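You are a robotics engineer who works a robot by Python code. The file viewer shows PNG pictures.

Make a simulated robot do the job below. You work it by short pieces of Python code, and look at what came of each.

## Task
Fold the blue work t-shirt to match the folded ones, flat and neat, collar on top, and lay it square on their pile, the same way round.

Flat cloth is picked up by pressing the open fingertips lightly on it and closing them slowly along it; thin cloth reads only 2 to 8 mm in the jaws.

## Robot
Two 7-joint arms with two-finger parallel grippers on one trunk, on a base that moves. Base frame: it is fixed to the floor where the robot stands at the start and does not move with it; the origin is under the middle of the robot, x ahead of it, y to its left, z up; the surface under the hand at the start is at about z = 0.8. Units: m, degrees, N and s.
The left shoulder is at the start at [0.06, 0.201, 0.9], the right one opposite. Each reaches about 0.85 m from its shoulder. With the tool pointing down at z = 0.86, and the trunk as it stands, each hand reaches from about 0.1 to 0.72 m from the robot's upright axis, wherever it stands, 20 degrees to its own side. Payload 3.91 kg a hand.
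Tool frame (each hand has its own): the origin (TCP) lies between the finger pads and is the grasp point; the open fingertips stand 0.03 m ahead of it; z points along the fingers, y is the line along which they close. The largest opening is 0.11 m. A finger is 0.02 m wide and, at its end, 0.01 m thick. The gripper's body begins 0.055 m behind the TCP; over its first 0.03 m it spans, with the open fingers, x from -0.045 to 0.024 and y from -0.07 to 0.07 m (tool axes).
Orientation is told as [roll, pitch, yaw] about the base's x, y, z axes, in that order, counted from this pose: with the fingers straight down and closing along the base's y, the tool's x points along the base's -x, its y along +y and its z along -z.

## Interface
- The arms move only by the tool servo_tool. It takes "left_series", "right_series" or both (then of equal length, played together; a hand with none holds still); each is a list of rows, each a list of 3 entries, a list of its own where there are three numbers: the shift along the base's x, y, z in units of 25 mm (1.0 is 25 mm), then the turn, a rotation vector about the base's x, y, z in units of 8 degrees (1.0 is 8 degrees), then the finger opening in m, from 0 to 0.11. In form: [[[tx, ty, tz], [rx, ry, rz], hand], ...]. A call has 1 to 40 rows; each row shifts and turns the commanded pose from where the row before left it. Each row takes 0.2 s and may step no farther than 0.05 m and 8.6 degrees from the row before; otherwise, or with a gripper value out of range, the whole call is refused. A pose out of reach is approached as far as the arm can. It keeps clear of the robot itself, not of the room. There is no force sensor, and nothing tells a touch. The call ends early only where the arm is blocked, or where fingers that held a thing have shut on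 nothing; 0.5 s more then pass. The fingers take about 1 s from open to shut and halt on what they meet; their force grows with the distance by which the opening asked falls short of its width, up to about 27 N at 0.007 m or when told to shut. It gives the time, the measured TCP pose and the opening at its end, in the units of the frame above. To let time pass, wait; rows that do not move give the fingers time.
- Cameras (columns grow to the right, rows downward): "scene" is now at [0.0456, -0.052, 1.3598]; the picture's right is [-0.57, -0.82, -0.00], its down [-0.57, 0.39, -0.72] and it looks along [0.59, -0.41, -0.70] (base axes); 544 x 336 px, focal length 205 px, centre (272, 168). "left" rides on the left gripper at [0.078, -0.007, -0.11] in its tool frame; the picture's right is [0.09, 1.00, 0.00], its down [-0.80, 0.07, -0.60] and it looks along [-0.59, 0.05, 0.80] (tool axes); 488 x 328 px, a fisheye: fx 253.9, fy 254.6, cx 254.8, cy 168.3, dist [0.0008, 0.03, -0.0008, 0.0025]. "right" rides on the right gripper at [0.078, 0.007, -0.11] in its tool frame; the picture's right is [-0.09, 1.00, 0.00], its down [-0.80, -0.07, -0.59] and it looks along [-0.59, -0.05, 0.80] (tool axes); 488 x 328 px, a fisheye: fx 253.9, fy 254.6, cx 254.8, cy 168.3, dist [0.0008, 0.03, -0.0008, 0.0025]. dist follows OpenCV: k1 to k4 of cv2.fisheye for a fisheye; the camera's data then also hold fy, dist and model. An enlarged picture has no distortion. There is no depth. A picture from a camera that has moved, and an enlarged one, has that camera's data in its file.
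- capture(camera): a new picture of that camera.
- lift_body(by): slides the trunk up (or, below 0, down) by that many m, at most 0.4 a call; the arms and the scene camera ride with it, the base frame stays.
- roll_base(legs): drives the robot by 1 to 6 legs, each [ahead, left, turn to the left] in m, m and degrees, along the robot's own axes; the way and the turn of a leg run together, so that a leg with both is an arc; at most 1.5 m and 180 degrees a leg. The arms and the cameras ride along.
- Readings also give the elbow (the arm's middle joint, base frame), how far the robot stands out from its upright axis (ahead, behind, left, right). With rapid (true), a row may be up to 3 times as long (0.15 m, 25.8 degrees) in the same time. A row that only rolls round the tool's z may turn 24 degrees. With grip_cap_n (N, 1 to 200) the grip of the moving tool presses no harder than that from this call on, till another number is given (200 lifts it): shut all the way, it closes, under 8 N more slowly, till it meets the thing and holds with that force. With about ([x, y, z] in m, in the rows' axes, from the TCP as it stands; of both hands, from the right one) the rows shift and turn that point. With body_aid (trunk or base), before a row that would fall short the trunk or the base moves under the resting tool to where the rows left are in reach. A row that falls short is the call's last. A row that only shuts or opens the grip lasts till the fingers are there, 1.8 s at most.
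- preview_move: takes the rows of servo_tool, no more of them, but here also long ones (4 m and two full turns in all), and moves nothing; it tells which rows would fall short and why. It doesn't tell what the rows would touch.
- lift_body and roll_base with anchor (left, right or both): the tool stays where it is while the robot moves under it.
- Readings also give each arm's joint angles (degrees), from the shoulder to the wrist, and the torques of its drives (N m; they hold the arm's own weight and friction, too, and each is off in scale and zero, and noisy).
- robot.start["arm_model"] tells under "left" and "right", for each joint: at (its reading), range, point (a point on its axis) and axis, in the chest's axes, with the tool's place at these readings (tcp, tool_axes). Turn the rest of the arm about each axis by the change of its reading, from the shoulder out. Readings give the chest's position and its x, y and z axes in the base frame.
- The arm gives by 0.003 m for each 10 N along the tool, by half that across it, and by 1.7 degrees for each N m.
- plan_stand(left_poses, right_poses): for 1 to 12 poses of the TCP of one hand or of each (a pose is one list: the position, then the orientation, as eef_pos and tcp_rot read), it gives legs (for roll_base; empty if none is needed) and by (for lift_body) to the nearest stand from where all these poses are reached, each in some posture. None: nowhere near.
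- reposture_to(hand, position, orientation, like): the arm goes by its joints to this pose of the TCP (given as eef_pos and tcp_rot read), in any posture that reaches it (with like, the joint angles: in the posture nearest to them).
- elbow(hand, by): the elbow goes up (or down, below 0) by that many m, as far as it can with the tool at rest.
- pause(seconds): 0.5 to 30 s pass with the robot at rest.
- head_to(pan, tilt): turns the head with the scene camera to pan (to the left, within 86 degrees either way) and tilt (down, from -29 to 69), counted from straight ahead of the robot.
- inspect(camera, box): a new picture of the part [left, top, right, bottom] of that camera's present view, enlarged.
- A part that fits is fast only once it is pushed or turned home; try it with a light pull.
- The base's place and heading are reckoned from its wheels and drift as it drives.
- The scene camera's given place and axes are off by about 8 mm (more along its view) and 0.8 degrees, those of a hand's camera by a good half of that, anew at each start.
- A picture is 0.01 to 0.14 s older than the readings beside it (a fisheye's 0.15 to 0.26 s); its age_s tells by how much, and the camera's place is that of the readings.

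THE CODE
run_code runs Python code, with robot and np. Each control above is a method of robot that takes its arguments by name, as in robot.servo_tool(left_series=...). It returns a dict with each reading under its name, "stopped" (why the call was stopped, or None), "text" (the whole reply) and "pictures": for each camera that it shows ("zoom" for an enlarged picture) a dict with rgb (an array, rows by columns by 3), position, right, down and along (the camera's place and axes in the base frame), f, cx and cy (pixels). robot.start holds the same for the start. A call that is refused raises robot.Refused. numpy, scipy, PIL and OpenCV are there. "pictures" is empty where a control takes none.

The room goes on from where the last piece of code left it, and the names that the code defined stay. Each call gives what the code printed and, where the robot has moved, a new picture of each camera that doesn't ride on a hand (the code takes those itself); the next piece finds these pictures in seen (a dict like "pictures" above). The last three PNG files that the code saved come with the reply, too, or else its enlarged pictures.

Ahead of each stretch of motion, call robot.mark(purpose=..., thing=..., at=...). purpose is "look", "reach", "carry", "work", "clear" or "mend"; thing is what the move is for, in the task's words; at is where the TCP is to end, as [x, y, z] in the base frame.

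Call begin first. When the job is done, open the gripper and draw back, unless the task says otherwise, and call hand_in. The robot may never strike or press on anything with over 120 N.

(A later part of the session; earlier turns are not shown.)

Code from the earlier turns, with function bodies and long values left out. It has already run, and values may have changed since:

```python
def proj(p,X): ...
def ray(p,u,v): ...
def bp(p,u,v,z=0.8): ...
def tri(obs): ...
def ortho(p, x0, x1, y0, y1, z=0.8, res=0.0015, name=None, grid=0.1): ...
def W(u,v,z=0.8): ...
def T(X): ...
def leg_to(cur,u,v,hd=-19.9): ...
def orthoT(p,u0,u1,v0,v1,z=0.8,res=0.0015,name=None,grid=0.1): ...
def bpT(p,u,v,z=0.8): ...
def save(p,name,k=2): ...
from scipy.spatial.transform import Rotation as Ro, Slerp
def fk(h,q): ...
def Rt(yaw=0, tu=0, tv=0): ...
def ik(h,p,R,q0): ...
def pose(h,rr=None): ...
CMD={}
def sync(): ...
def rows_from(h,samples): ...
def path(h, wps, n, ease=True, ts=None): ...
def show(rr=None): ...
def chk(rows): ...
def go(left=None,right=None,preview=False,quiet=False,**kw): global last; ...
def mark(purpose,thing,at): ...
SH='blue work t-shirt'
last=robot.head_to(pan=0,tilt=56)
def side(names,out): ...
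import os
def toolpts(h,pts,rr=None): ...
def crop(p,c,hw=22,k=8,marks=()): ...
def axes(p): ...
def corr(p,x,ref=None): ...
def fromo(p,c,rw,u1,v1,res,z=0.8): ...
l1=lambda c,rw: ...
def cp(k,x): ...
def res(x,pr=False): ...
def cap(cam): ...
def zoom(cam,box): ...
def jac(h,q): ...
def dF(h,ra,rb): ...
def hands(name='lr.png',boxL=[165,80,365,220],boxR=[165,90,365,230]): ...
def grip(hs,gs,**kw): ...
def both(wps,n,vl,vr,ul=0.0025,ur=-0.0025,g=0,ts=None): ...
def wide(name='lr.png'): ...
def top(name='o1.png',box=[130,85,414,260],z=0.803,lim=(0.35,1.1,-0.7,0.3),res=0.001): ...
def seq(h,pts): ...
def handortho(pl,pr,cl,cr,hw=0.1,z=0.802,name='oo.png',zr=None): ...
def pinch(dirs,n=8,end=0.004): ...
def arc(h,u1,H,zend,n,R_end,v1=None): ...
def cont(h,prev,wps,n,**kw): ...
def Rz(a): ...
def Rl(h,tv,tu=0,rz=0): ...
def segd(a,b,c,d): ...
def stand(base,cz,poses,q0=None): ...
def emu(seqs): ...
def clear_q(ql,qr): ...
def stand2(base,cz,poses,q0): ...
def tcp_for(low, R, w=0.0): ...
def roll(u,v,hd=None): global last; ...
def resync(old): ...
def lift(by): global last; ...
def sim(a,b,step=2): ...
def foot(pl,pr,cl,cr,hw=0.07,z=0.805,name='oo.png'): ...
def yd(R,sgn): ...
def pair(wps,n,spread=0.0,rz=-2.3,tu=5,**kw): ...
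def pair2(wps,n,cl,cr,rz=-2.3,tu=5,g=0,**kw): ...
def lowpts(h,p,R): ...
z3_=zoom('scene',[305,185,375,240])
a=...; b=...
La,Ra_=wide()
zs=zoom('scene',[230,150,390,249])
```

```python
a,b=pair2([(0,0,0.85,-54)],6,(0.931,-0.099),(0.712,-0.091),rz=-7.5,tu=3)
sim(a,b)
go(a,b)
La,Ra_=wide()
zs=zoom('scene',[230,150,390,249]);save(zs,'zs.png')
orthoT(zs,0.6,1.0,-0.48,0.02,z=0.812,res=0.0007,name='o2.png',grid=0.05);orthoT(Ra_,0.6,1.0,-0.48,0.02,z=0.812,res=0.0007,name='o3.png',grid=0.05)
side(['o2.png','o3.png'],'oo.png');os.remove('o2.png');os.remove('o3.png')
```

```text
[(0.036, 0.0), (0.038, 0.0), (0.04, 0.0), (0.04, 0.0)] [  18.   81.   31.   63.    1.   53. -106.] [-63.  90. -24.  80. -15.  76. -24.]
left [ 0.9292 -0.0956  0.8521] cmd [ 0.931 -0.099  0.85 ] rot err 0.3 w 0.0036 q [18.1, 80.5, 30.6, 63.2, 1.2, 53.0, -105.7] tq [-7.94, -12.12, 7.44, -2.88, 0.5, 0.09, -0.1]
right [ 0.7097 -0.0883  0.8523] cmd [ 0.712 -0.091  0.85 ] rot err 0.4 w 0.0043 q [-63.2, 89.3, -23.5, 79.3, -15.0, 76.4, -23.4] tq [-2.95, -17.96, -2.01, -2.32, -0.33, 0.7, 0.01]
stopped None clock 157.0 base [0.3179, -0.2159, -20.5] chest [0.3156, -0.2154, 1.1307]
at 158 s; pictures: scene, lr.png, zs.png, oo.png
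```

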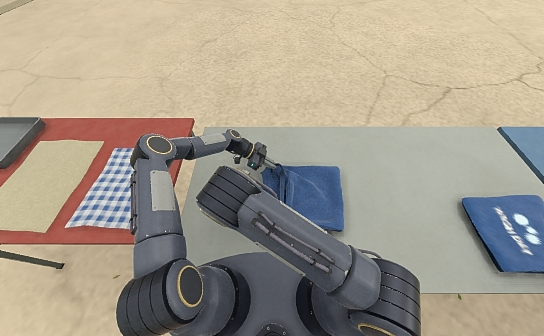

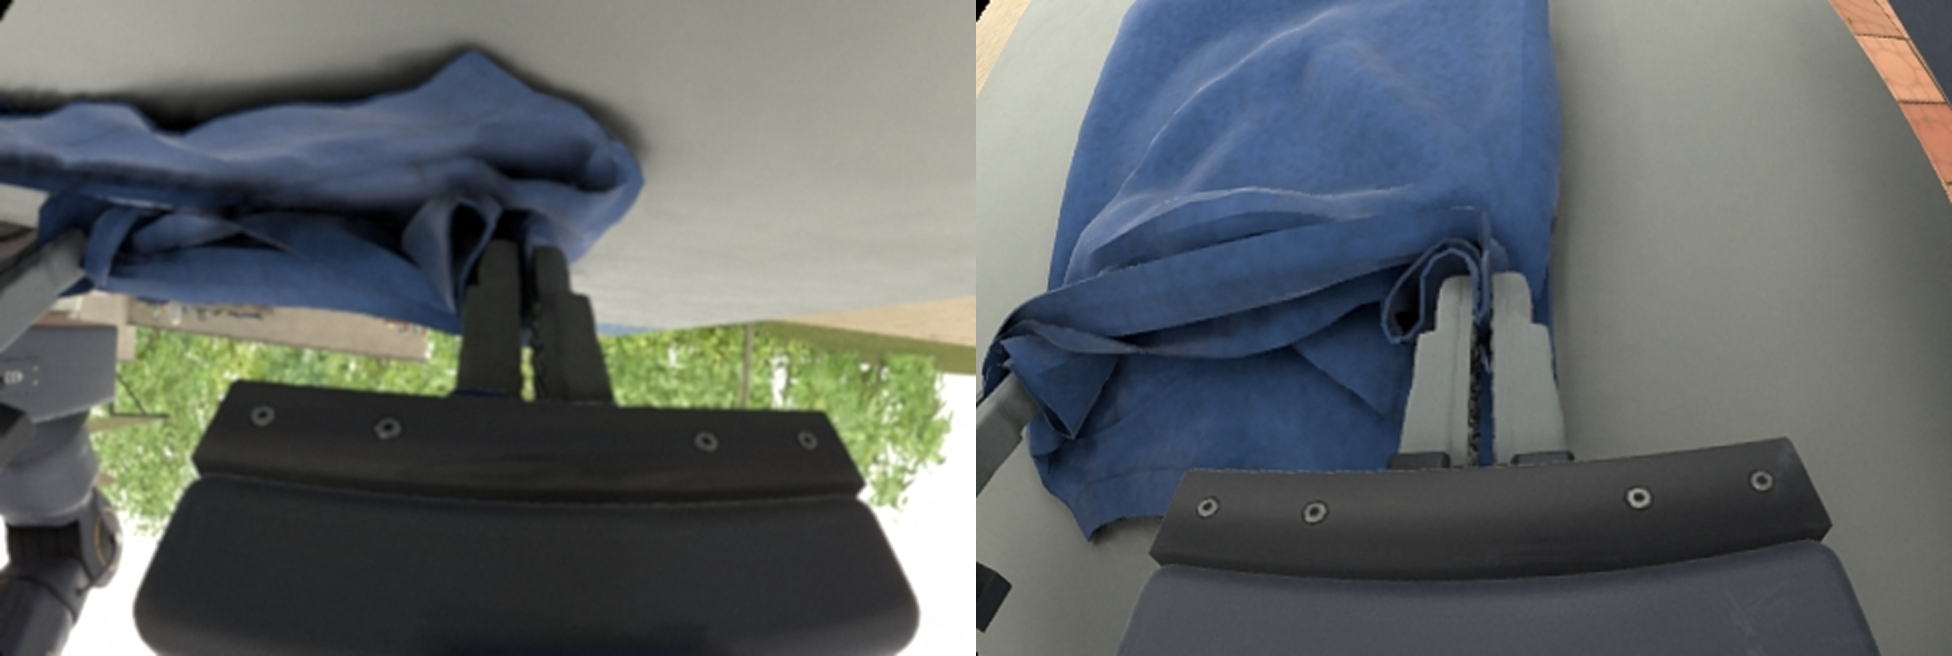

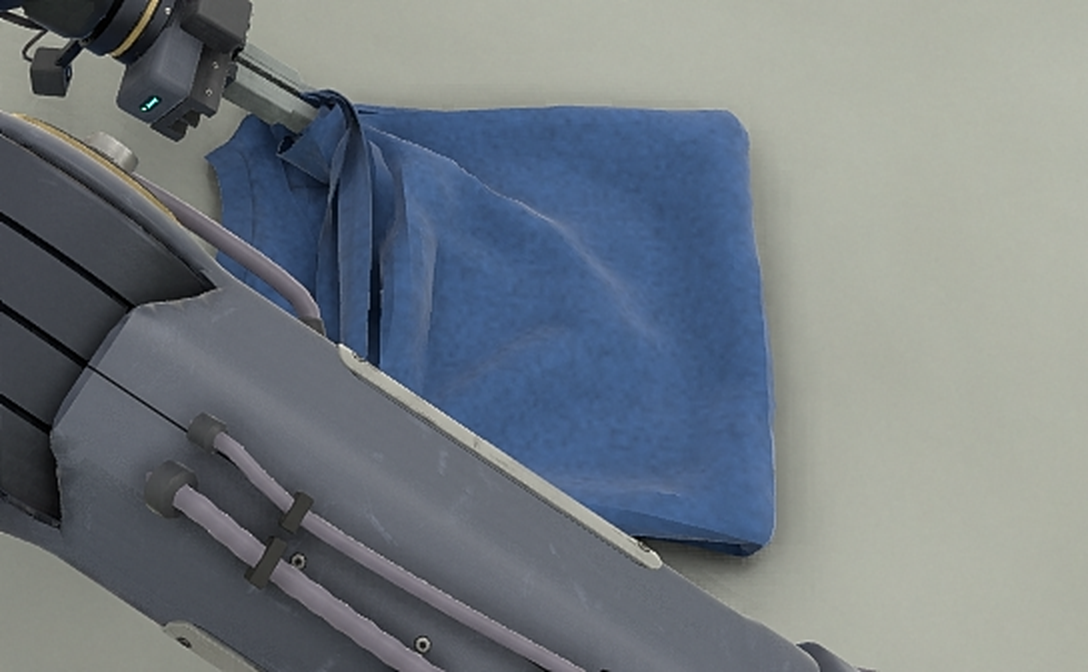

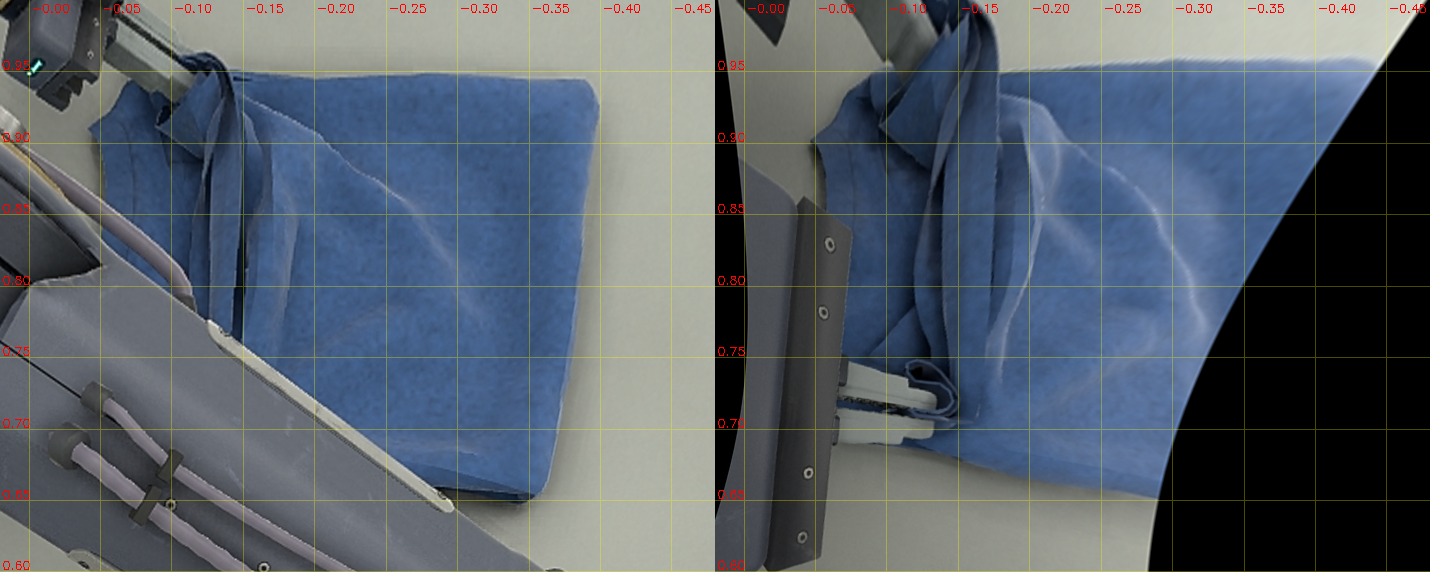

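```python
mark('clear',SH,(0.94,-0.03,0.90))
a=[];b=[]
for g,back in((0.012,0),(0.022,0.001),(0.03,0.003),(0.034,0.01),(0.034,0.025),(0.034,0.045),(0.034,0.065),(0.034,0.078)):
    for h,o,sg in(('left',a,1),('right',b,-1)):
        p,R,_=CMD[h]; o.append((p+yd(R,sg)*(g-0.004)*0.4-R[:,2]*back+np.array([0,0,0.1*back]),R,g))
sim(a,b)
go(a,b,preview=True)
```

```text
[(0.038, 0.0), (0.031, 0.0), (0.026, 0.0), (0.017, 0.0), (0.014, 0.0)] [  21.   75.   31.   59.    2.   63. -105.] [-67.  87. -22.  70. -13.  89. -24.]
{'left_series': (np.float64(0.0212), np.float64(0.0)), 'right_series': (np.float64(0.0212), np.float64(0.0))}
every row is in reach
at 158 s; pictures: scene
```

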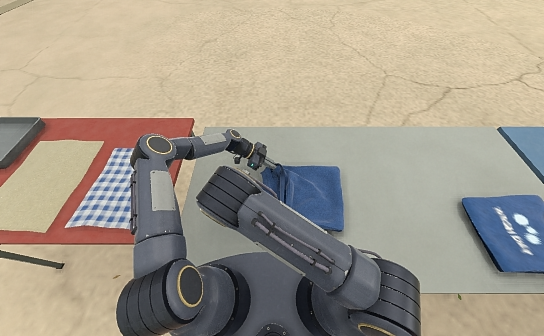

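```python
a=[];b=[]
for g,back,tv in((0.012,0,-54),(0.022,0.001,-54),(0.03,0.003,-54),(0.034,0.01,-54),(0.034,0.024,-52),(0.034,0.04,-49),(0.034,0.054,-46),(0.034,0.062,-44)):
    for h,o,sg in(('left',a,1),('right',b,-1)):
        p,R,_=CMD[h]; o.append((p+yd(R,sg)*(g-0.004)*0.4-R[:,2]*back+np.array([0,0,0.05*back]),Rl(h,tv,-3*sg,-7.5),g))
sim(a,b)
go(a,b)
La,Ra_=wide()
zs=zoom('scene',[230,150,390,249]);save(zs,'zs.png')
orthoT(zs,0.6,1.0,-0.48,0.02,z=0.812,res=0.0007,name='o2.png',grid=0.05);orthoT(Ra_,0.6,1.0,-0.48,0.02,z=0.812,res=0.0007,name='o3.png',grid=0.05)
side(['o2.png','o3.png'],'oo.png');os.remove('o2.png');os.remove('o3.png')
```

```text
[(0.038, 0.0), (0.031, 0.0), (0.027, 0.0), (0.023, 0.0), (0.022, 0.0)] [ 15.  73.  26.  62.  -2.  57. -99.] [-66.  82. -21.  80. -12.  75. -23.]
left [ 0.9509 -0.0486  0.8906] cmd [ 0.9526 -0.0518  0.8891] rot err 0.5 w 0.0335 q [15.2, 72.2, 25.8, 62.2, -2.4, 58.1, -99.4] tq [-8.31, -12.76, 7.01, -3.97, 0.52, -0.09, -0.06]
right [ 0.7014 -0.0363  0.8919] cmd [ 0.7034 -0.0399  0.8891] rot err 0.5 w 0.0338 q [-65.6, 81.1, -20.5, 79.8, -12.7, 75.6, -22.9] tq [-2.44, -16.97, -1.19, -3.2, -0.24, 0.68, -0.01]
stopped None clock 162.6 base [0.3179, -0.2159, -20.5] chest [0.3157, -0.2152, 1.1307]
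at 163 s; pictures: scene, lr.png, zs.png, oo.png
```

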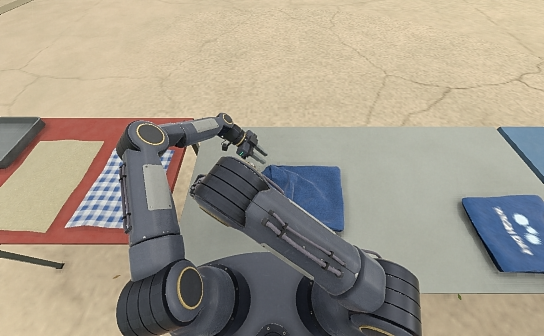

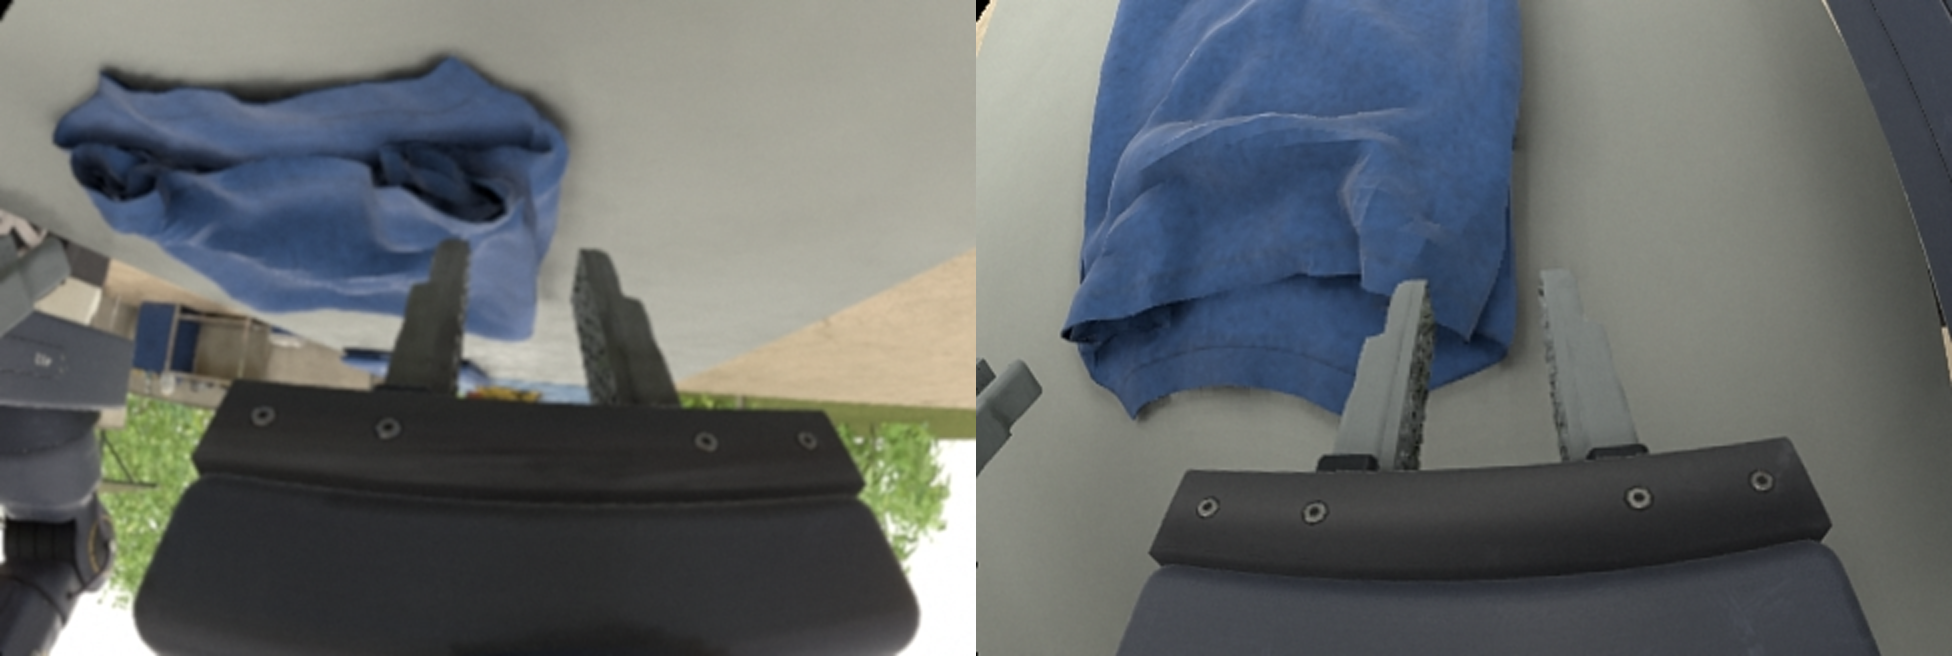

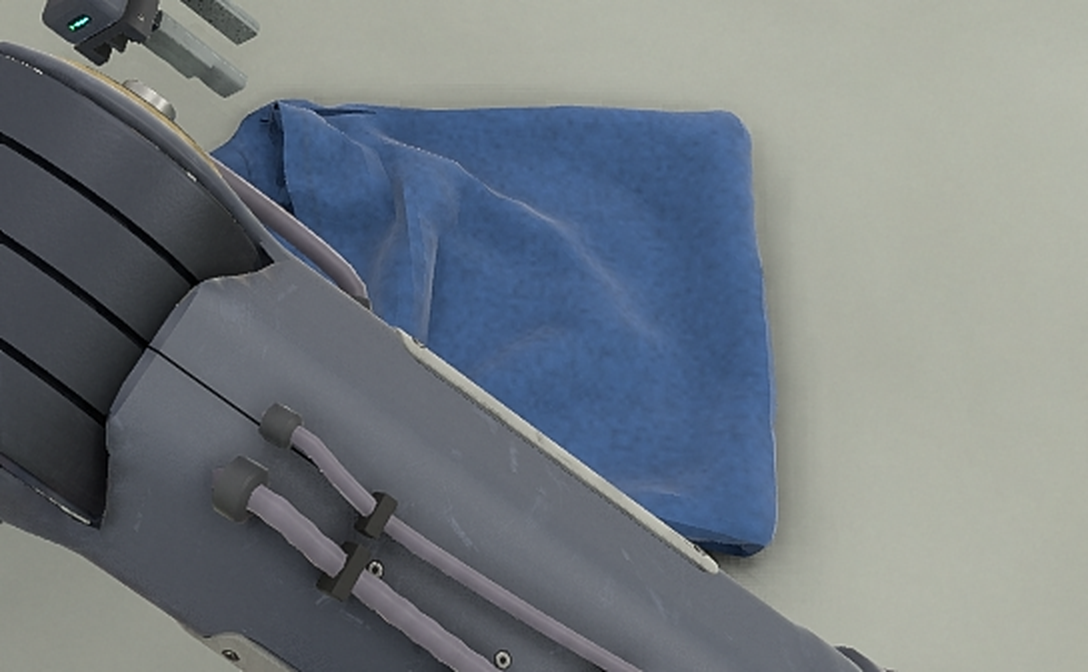

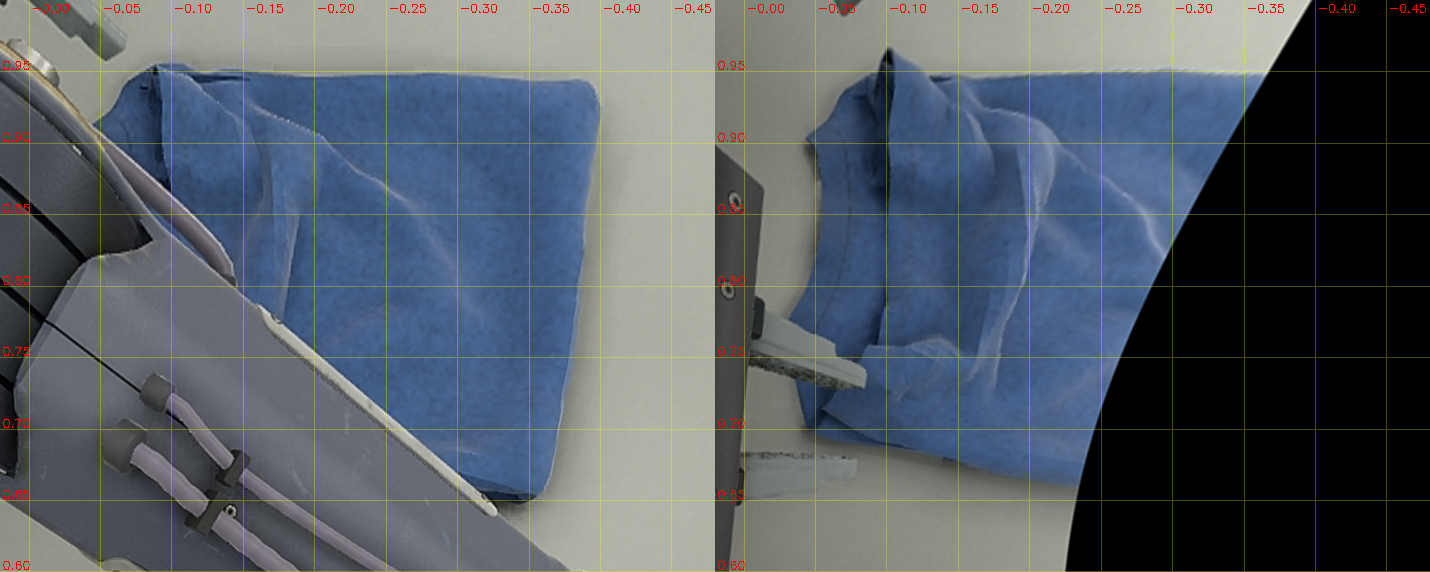

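```python
zl_=zoom('left',[10,10,300,180]);save(zl_,'za.png')
zr_=zoom('right',[20,60,300,230]);save(zr_,'zb.png')
zs2=zoom('scene',[255,155,315,192]);save(zs2,'zc.png')
```

```text
at 163 s; pictures: za.png, zb.png, zc.png
```

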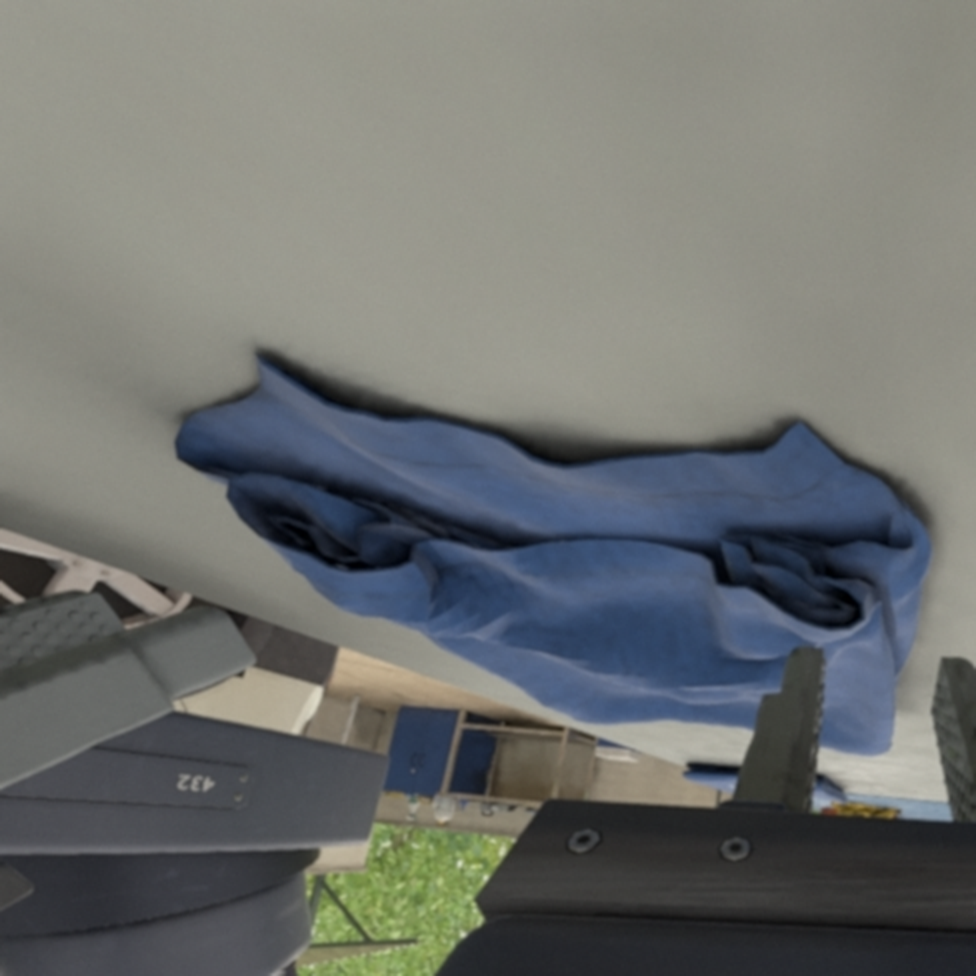

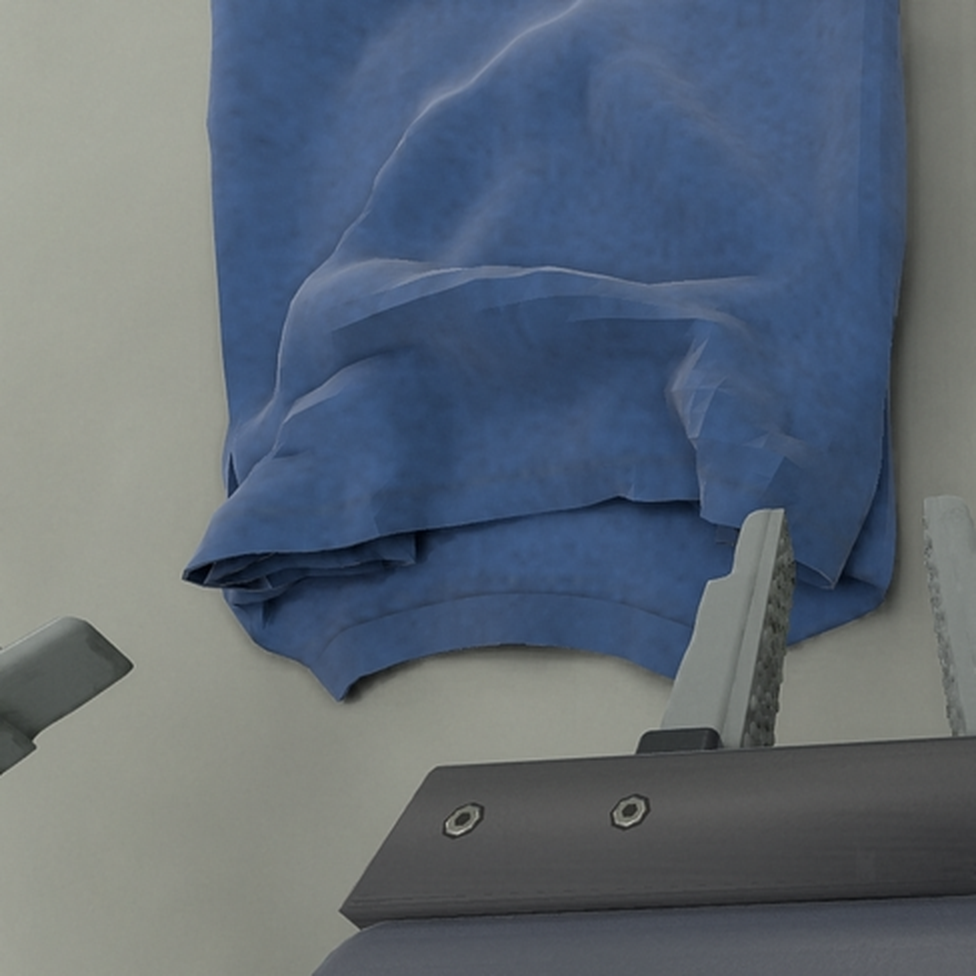

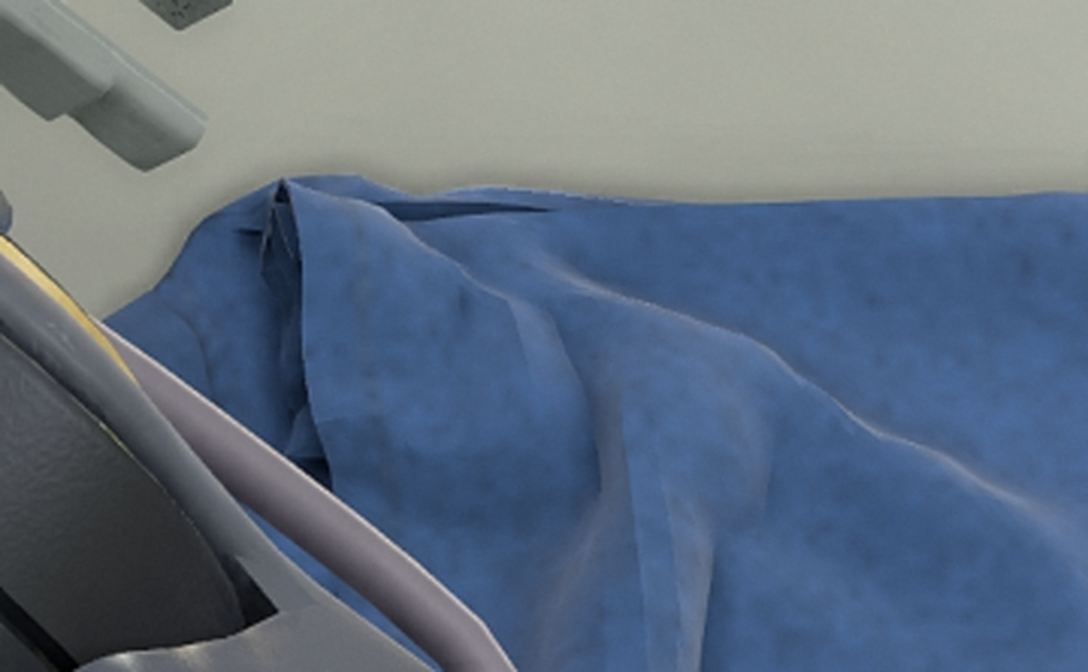

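```python
for n,o in {'colF':[(zl_,800,421),(zr_,341,701)],'hemF':[(zl_,868,603),(zr_,183,575),(zs2,284,180)],'hemN':[(zl_,227,489),(zr_,832,588)],'shN':[(zl_,176,445),(zr_,884,602)],'shF':[(zl_,928,535),(zr_,226,592)],
 'Nseam':[(zl_,724,542),(zr_,414,562),(zs2,287,456)],'hemN2':[(zl_,410,562),(zr_,700,516)],'hemF2':[(zl_,720,587),(zr_,378,538)]}.items():
    X,e=tri([(p,u/2,v/2) for p,u,v in o]);print(n,np.round(T(X),4),e)
print('colN',bpT(zl_,258/2,352/2,0.803))
orthoT(zr_,0.66,0.98,-0.2,0.0,z=0.805,res=0.0004,name='o2.png',grid=0.02);orthoT(zr_,0.66,0.98,-0.2,0.0,z=0.825,res=0.0004,name='o3.png',grid=0.02)
side(['o2.png','o3.png'],'oo.png');os.remove('o2.png');os.remove('o3.png')
```

```text
colF [ 0.9176 -0.0446  0.7983] [array([-1.7, -3.1]), array([-2.3, -1.2])]
hemF [ 0.9376 -0.0912  0.834 ] [array([0.1, 0.9]), array([-0.1,  3. ]), array([3.5, 1.2])]
hemN [ 0.7154 -0.0534  0.8195] [array([-4.2, -2. ]), array([-1.6, -2.2])]
shN [ 0.6994 -0.0472  0.8075] [array([-5.4, -2.5]), array([-1.7, -2.5])]
shF [ 0.9569 -0.0936  0.8043] [array([ 0.1, -0. ]), array([-0.1, -0.1])]
Nseam [ 0.8766 -0.0915  0.8079] [array([-3.8, -4.3]), array([-4. , -0.6]), array([ 3.6, -1.4])]
hemN2 [ 0.7554 -0.0845  0.8269] [array([-3.2, -2.2]), array([-2.3, -2.4])]
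hemF2 [ 0.876  -0.099   0.8237] [array([-1.9, -2.8]), array([-3.7, -2. ])]
colN [ 0.7737 -0.0192  0.803 ]
at 163 s; pictures: oo.png
```

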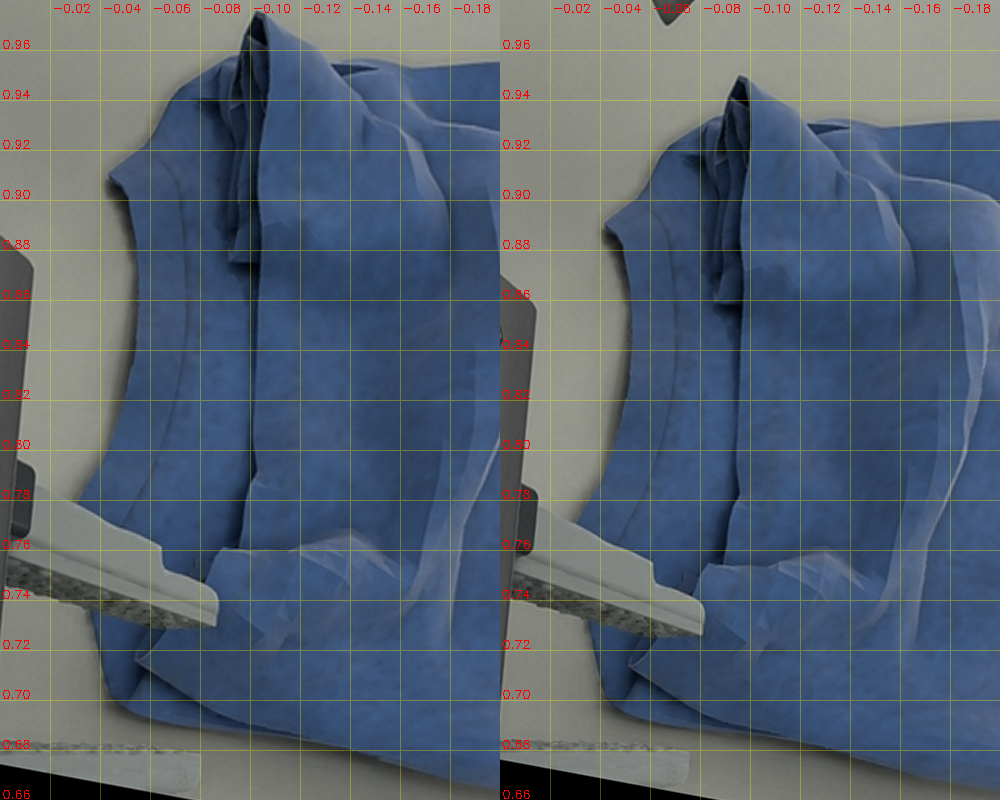

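```python
def Rw_(h,tv,roll_,rz):
    # lean tv about u, then tip about v (roll_>0: near finger lower), then yaw
    return Rz(rz)@Ro.from_euler('y',-roll_,degrees=True).as_matrix()@Rt(-90 if h=='left' else 90,0,tv)
GL=Rw_('left',-47,-10,-7.5);GR=Rw_('right',-49,10,-7.5)
pL=tcp_for((0.938,-0.111,0.8035),GL);pR=tcp_for((0.715,-0.080,0.8022),GR);print(pL,pR)
a=path('left',[(pL+[0,0.005,0.045],GL,0.049),(pL+[0,0,0.006],GL,0.049)],10);b=path('right',[(pR+[0,0.005,0.045],GR,0.049),(pR+[0,0,0.006],GR,0.049)],10)
go(a,b,preview=True);sim(a,b)
print(lowpts('left',pL,GL));print(lowpts('right',pR,GR))
print([np.round(pR+GR@np.array([-0.045,y,-0.055]),3) for y in(-0.07,0.07)])
```

```text
[ 0.94473675 -0.09629187  0.83049142] [ 0.71251894 -0.06312305  0.82864358]
{'left_series': (np.float64(0.0125), np.float64(1.94)), 'right_series': (np.float64(0.013), np.float64(2.06))}
every row is in reach
[(0.022, 0.0), (0.016, 0.0), (0.008, 0.0), (0.006, 0.0), (0.005, 0.0), (0.005, 0.0)] [ 12.  83.  25.  54.  -0.  59. -95.] [-66.  91. -24.  78. -14.  72. -15.]
{'cam': [0.967, 0.063, 0.837], 'box': [0.958, -0.088, 0.9], 'tip': [0.938, -0.111, 0.804], 'tip2': [0.939, -0.124, 0.817]}
{'cam': [0.688, -0.037, 0.986], 'box': [0.721, 0.007, 0.831], 'tip': [0.711, -0.092, 0.816], 'tip2': [0.715, -0.08, 0.802]}
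[array([ 0.79 , -0.002,  0.843]), array([0.653, 0.016, 0.819])]
at 163 s; pictures: scene
```

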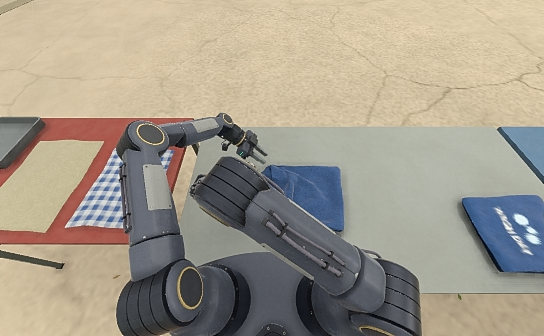

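```python
def chain(h,q):
    tp,R,pts=fk(h,q); return np.round([pts[1],pts[3],pts[5],tp],3)
for h in('left','right'): print(h,chain(h,last[h+'_joint angles']).tolist())
print(clear_q(last['left_joint angles'],last['right_joint angles']))
cur=T(np.r_[last['robot x, y, heading'][:2],0]);hd=last['robot x, y, heading'][2]+19.9
qn={h:np.array(last[h+'_joint angles']) for h in('left','right')}
o,es,c=stand2((cur[0],cur[1],hd),1.131,{'left':(pL,GL),'right':(pR,GR)},qn);print(c)
for h in o: print(h,chain(h,o[h]).tolist())
for dl in(-20,0,20):
  for dr in(-20,0,20):
    q2={'left':o['left']+[0,0,dl*3,0,0,0,0],'right':o['right']+[0,0,dr*3,0,0,0,0]}
    o2,es,c=stand2((cur[0],cur[1],hd),1.131,{'left':(pL,GL),'right':(pR,GR)},q2);print(dl,dr,c,chain('left',o2['left'])[1],chain('right',o2['right'])[1])
for base in[(cur[0],-0.06,hd),(0.40,-0.07,hd),(cur[0],-0.07,-10)]:
    print(base,stand2(base,1.131,{'left':(pL,GL),'right':(pR,GR)},qn)[1:])
```

```text
left [[0.059, 0.202, 0.0], [0.369, 0.317, 0.069], [0.608, 0.195, -0.091], [0.58, 0.055, -0.238]]
right [[0.059, -0.201, 0.0], [0.197, 0.067, 0.154], [0.336, 0.205, -0.089], [0.33, 0.063, -0.238]]
(np.float64(0.022), (0, 1))
(np.float64(0.005), (0, 1))
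left [[0.059, 0.202, 0.0], [0.388, 0.279, 0.009], [0.614, 0.15, -0.163], [0.572, 0.005, -0.301]]
right [[0.059, -0.201, 0.0], [0.199, 0.093, 0.093], [0.335, 0.192, -0.17], [0.34, 0.035, -0.302]]
-20 -20 (np.float64(-0.031), (0, 1)) [0.393 0.234 0.041] [0.144 0.12  0.066]
-20 0 (np.float64(-0.014), (0, 1)) [0.393 0.234 0.041] [0.199 0.093 0.093]
-20 20 (np.float64(0.012), (0, 1)) [0.393 0.234 0.041] [0.261 0.051 0.099]
0 -20 (np.float64(-0.016), (0, 1)) [0.388 0.279 0.009] [0.144 0.12  0.066]
0 0 (np.float64(0.005), (0, 1)) [0.388 0.279 0.009] [0.199 0.093 0.093]
0 20 (np.float64(0.03), (0, 1)) [0.388 0.279 0.009] [0.261 0.051 0.099]
20 -20 (np.float64(-0.006), (0, 1)) [ 0.378  0.308 -0.034] [0.144 0.12  0.066]
20 0 (np.float64(0.016), (0, 1)) [ 0.378  0.308 -0.034] [0.199 0.093 0.093]
20 20 (np.float64(0.038), (0, 1)) [ 0.378  0.308 -0.034] [0.261 0.051 0.099]
(np.float64(0.3724055404676097), -0.06, -0.6000000000000014) ([np.float64(0.0), np.float64(0.0)], (np.float64(0.009), (0, 1)))
(0.4, -0.07, -0.6000000000000014) ([np.float64(0.0), np.float64(0.0)], (np.float64(0.009), (0, 1)))
(np.float64(0.3724055404676097), -0.07, -10) ([np.float64(0.0), np.float64(0.0)], (np.float64(0.01), (0, 1)))
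at 163 s; pictures: none, as the robot has not moved
```

```python
now={h:(CMD[h][0],CMD[h][1]) for h in('left','right')}
for dl,dr in[(0,0),(0,30),(0,60),(0,90),(60,0),(100,0),(60,30),(60,60)]:
    q2={'left':qn['left']+[0,0,dl,0,0,0,0],'right':qn['right']+[0,0,dr,0,0,0,0]}
    o1,es,c1=stand2((cur[0],cur[1],hd),1.131,now,q2)
    o2,es,c2=stand2((cur[0],cur[1],hd),1.131,{'left':(pL,GL),'right':(pR,GR)},o1)
    print(dl,dr,chain('left',o1['left'])[1],chain('right',o1['right'])[1],c1[0],c2[0])
```

```text
0 0 [0.371 0.314 0.066] [0.198 0.068 0.151] 0.023 0.005
0 30 [0.371 0.314 0.066] [0.232 0.046 0.155] 0.034 0.018
0 60 [0.371 0.314 0.066] [0.266 0.02  0.15 ] 0.045 0.032
0 90 [0.371 0.314 0.066] [ 0.301 -0.007  0.136] 0.054 0.047
60 0 [0.364 0.347 0.019] [0.198 0.068 0.151] 0.034 0.016
100 0 [ 0.357  0.36  -0.021] [0.198 0.068 0.151] 0.037 0.019
60 30 [0.364 0.347 0.019] [0.232 0.046 0.155] 0.043 0.028
60 60 [0.364 0.347 0.019] [0.266 0.02  0.15 ] 0.049 0.039
at 163 s; pictures: none, as the robot has not moved
```

```python
mark('reach',SH,tuple(pL))
last=robot.elbow(hand='left',by=-0.045)
last=robot.elbow(hand='right',by=0.01)
for h in('left','right'): print(h,chain(h,last[h+'_joint angles']).tolist())
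print(clear_q(last['left_joint angles'],last['right_joint angles']))
a=path('left',[(pL+[0,0.005,0.045],GL,0.049),(pL+[0,0,0.008],GL,0.049)],10);b=path('right',[(pR+[0,0.005,0.045],GR,0.049),(pR+[0,0,0.008],GR,0.049)],10)
sim(a,b)
```

```text
left [[0.059, 0.202, 0.0], [0.363, 0.347, 0.027], [0.608, 0.195, -0.092], [0.58, 0.055, -0.239]]
right [[0.059, -0.201, 0.0], [0.197, 0.068, 0.153], [0.335, 0.205, -0.091], [0.33, 0.064, -0.24]]
(np.float64(0.032), (0, 1))
[(0.032, 0.0), (0.026, 0.0), (0.019, 0.0), (0.016, 0.0), (0.015, 0.0), (0.015, 0.0)] [ 18.  87.  42.  54. -21.  61. -86.] [-66.  91. -24.  78. -14.  72. -15.]
at 164 s; pictures: scene
```

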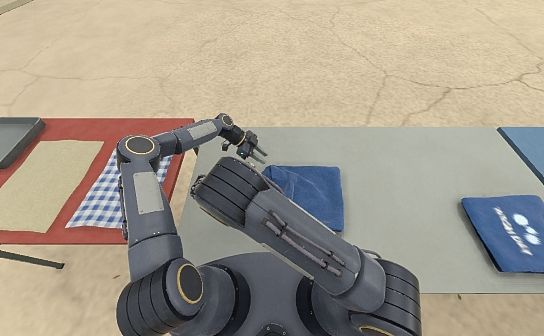

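```python
go(a,b)
print(clear_q(last['left_joint angles'],last['right_joint angles']))
hands(boxL=[150,50,380,230],boxR=[150,50,380,240]);
zs2=zoom('scene',[245,145,325,195]);save(zs2,'zc.png')
```

```text
left [ 0.9427 -0.0932  0.8398] cmd [ 0.9447 -0.0963  0.8385] rot err 0.6 w 0.0497 q [18.5, 86.7, 41.2, 54.3, -19.9, 61.1, -85.6] tq [-8.52, -13.08, 7.73, -1.93, 0.57, -0.02, -0.09]
right [ 0.7103 -0.0602  0.8386] cmd [ 0.7125 -0.0631  0.8366] rot err 0.3 w 0.0497 q [-65.7, 91.0, -23.3, 77.0, -13.9, 72.9, -14.7] tq [-2.84, -18.02, -2.04, -2.83, -0.35, 0.67, 0.05]
stopped None clock 166.3 base [0.3179, -0.2159, -20.5] chest [0.3157, -0.2154, 1.1321]
(np.float64(0.015), (0, 1))
at 167 s; pictures: scene, lr.png, zc.png
```

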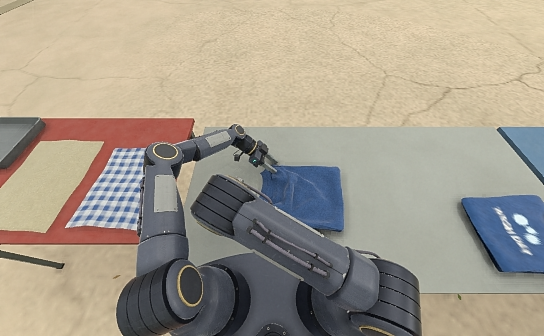

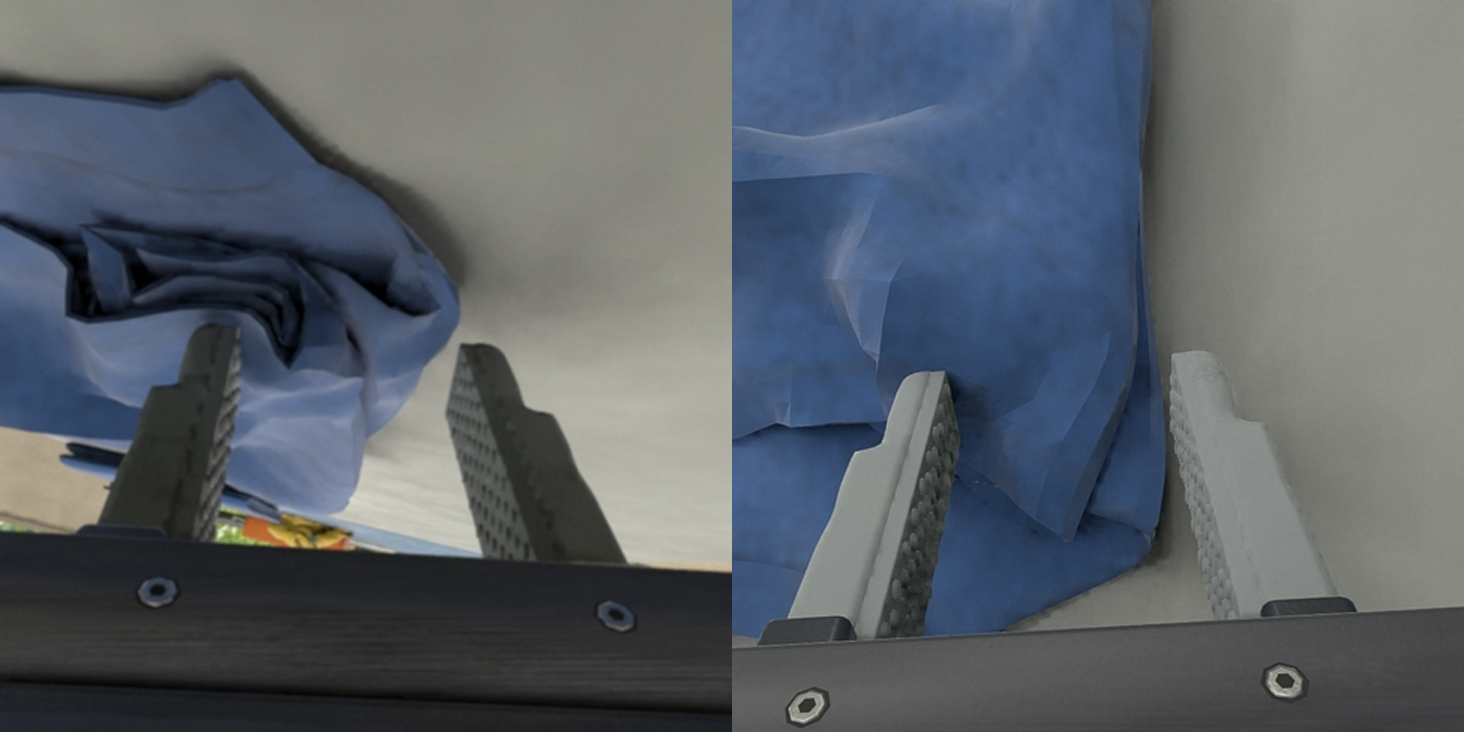

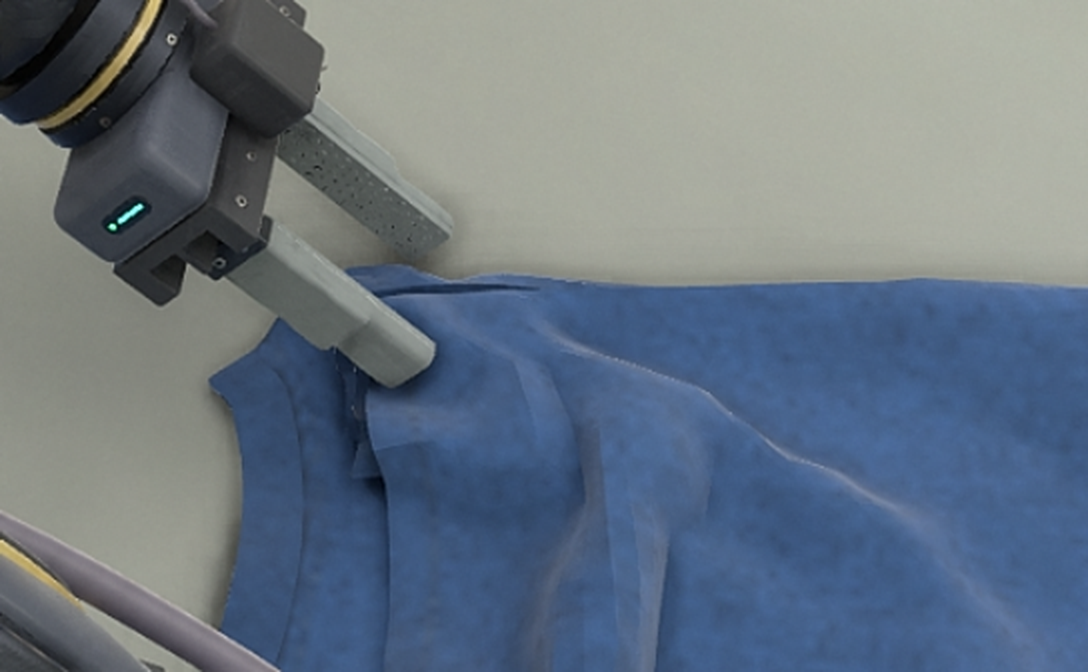

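```python
r0=last
go(path('left',[(pL+[0,-0.002,-0.002],GL,0.049)],3),path('right',[(pR+[0.001,-0.002,-0.002],GR,0.049)],3))
print([dF(h,r0,last) for h in('left','right')])
def tips():
    for h in('left','right'):
        pp,R=pose(h); w=last[h+'_gripper_width']/2; sx=-1 if R[2,0]>0 else 1
        print(h,[np.round(pp+R@np.array([sx*0.0095,s*w,0.03]),4).tolist() for s in(-1,1)])
tips()
hands(boxL=[150,50,380,230],boxR=[150,50,380,240]);
```

```text
left [ 0.9428 -0.0942  0.8329] cmd [ 0.9447 -0.0983  0.8285] rot err 0.5 w 0.0493 q [18.4, 87.6, 41.2, 53.3, -19.9, 61.1, -86.4] tq [-6.94, -11.21, 4.97, -1.2, 0.04, -0.36, 0.02]
right [ 0.7112 -0.0612  0.8315] cmd [ 0.7135 -0.0651  0.8266] rot err 0.4 w 0.0486 q [-65.7, 92.2, -24.2, 76.2, -12.8, 72.6, -15.6] tq [-2.52, -15.72, -1.37, -2.71, 0.01, -0.73, 0.17]
stopped None clock 167.7 base [0.3178, -0.2159, -20.5] chest [0.3147, -0.2149, 1.1312]
[array([ 1.5, -1.7,  5.3]), array([-0.8, -0.3,  7.3])]
left [[0.9118, -0.1059, 0.8105], [0.9599, -0.1123, 0.8016]]
right [[0.7372, -0.0812, 0.8091], [0.6897, -0.0748, 0.8009]]
at 168 s; pictures: scene, lr.png
```

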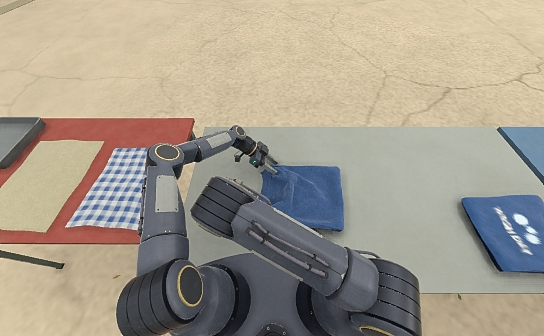

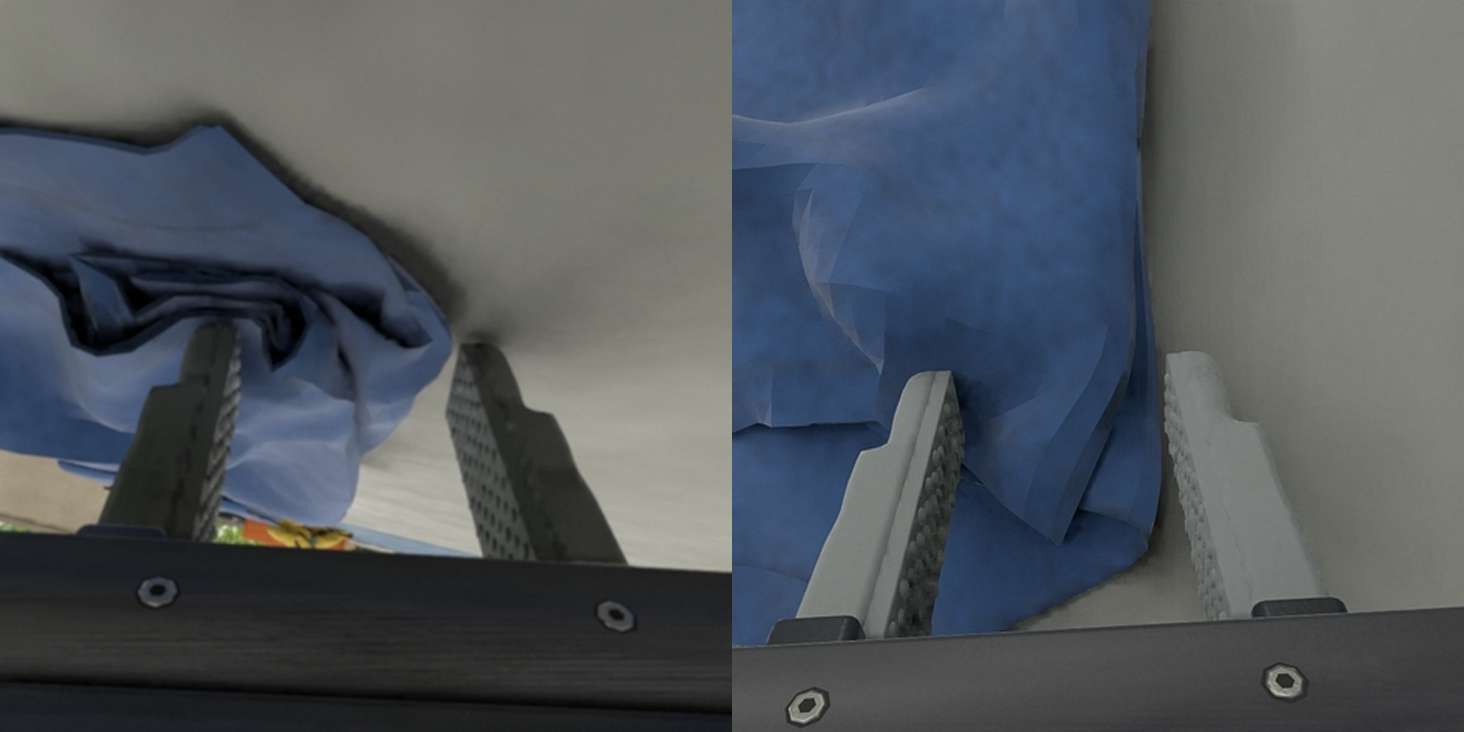

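```python
mark('work',SH,tuple(pL))
out={}
for h,tv,sg in(('left',-47,-1),('right',-49,1)):
    p,R,g0=CMD[h]; sx=-1 if R[2,0]>0 else 1; s=-1
    tip=p+R@np.array([sx*0.0095,s*g0/2,0.03]); print(h,np.round(tip,4)); o=[]
    gs=list(np.linspace(g0,0,11)[1:])+[0]
    for i,g in enumerate(gs):
        k=min(1,(i+1)/8); R2=Rw_(h,tv,sg*(10+3.5*k),-7.5); ge=max(g+0.003,0.012)
        o.append((tip-R2@np.array([sx*0.0095,s*ge/2,0.03]),R2,g))
    out[h]=o
sim(out['left'],out['right'],4)
go(**out);tips()
hands(boxL=[150,50,380,230],boxR=[150,50,380,240]);
zs2=zoom('scene',[245,145,355,235]);save(zs2,'zc.png')
```

```text
left [ 0.9141 -0.1099  0.8058]
right [ 0.7399 -0.0851  0.8045]
[(0.014, 0.0), (0.017, 0.0), (0.02, 0.0), (0.02, 0.0)] [ 19.  87.  40.  56. -20.  61. -84.] [-66.  93. -26.  76. -14.  71. -14.]
left [ 0.9259 -0.0931  0.8337] cmd [ 0.9282 -0.0961  0.831 ] rot err 0.6 w 0.0083 q [19.1, 86.6, 40.4, 56.4, -19.1, 61.6, -83.8] tq [-7.65, -11.53, 5.88, -1.85, 0.17, -0.19, -0.03]
right [ 0.7281 -0.0636  0.8326] cmd [ 0.7301 -0.0673  0.8292] rot err 0.4 w 0.0079 q [-65.8, 92.9, -26.1, 75.2, -13.8, 71.9, -13.9] tq [-2.21, -16.34, -2.05, -2.32, -0.27, 0.08, -0.01]
stopped None clock 175.7 base [0.3179, -0.2159, -20.5] chest [0.3151, -0.2151, 1.131]
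left [[0.9133, -0.1072, 0.8082], [0.9212, -0.1082, 0.8062]]
right [[0.7359, -0.0811, 0.8073], [0.7283, -0.08, 0.8055]]
at 176 s; pictures: scene, lr.png, zc.png
```

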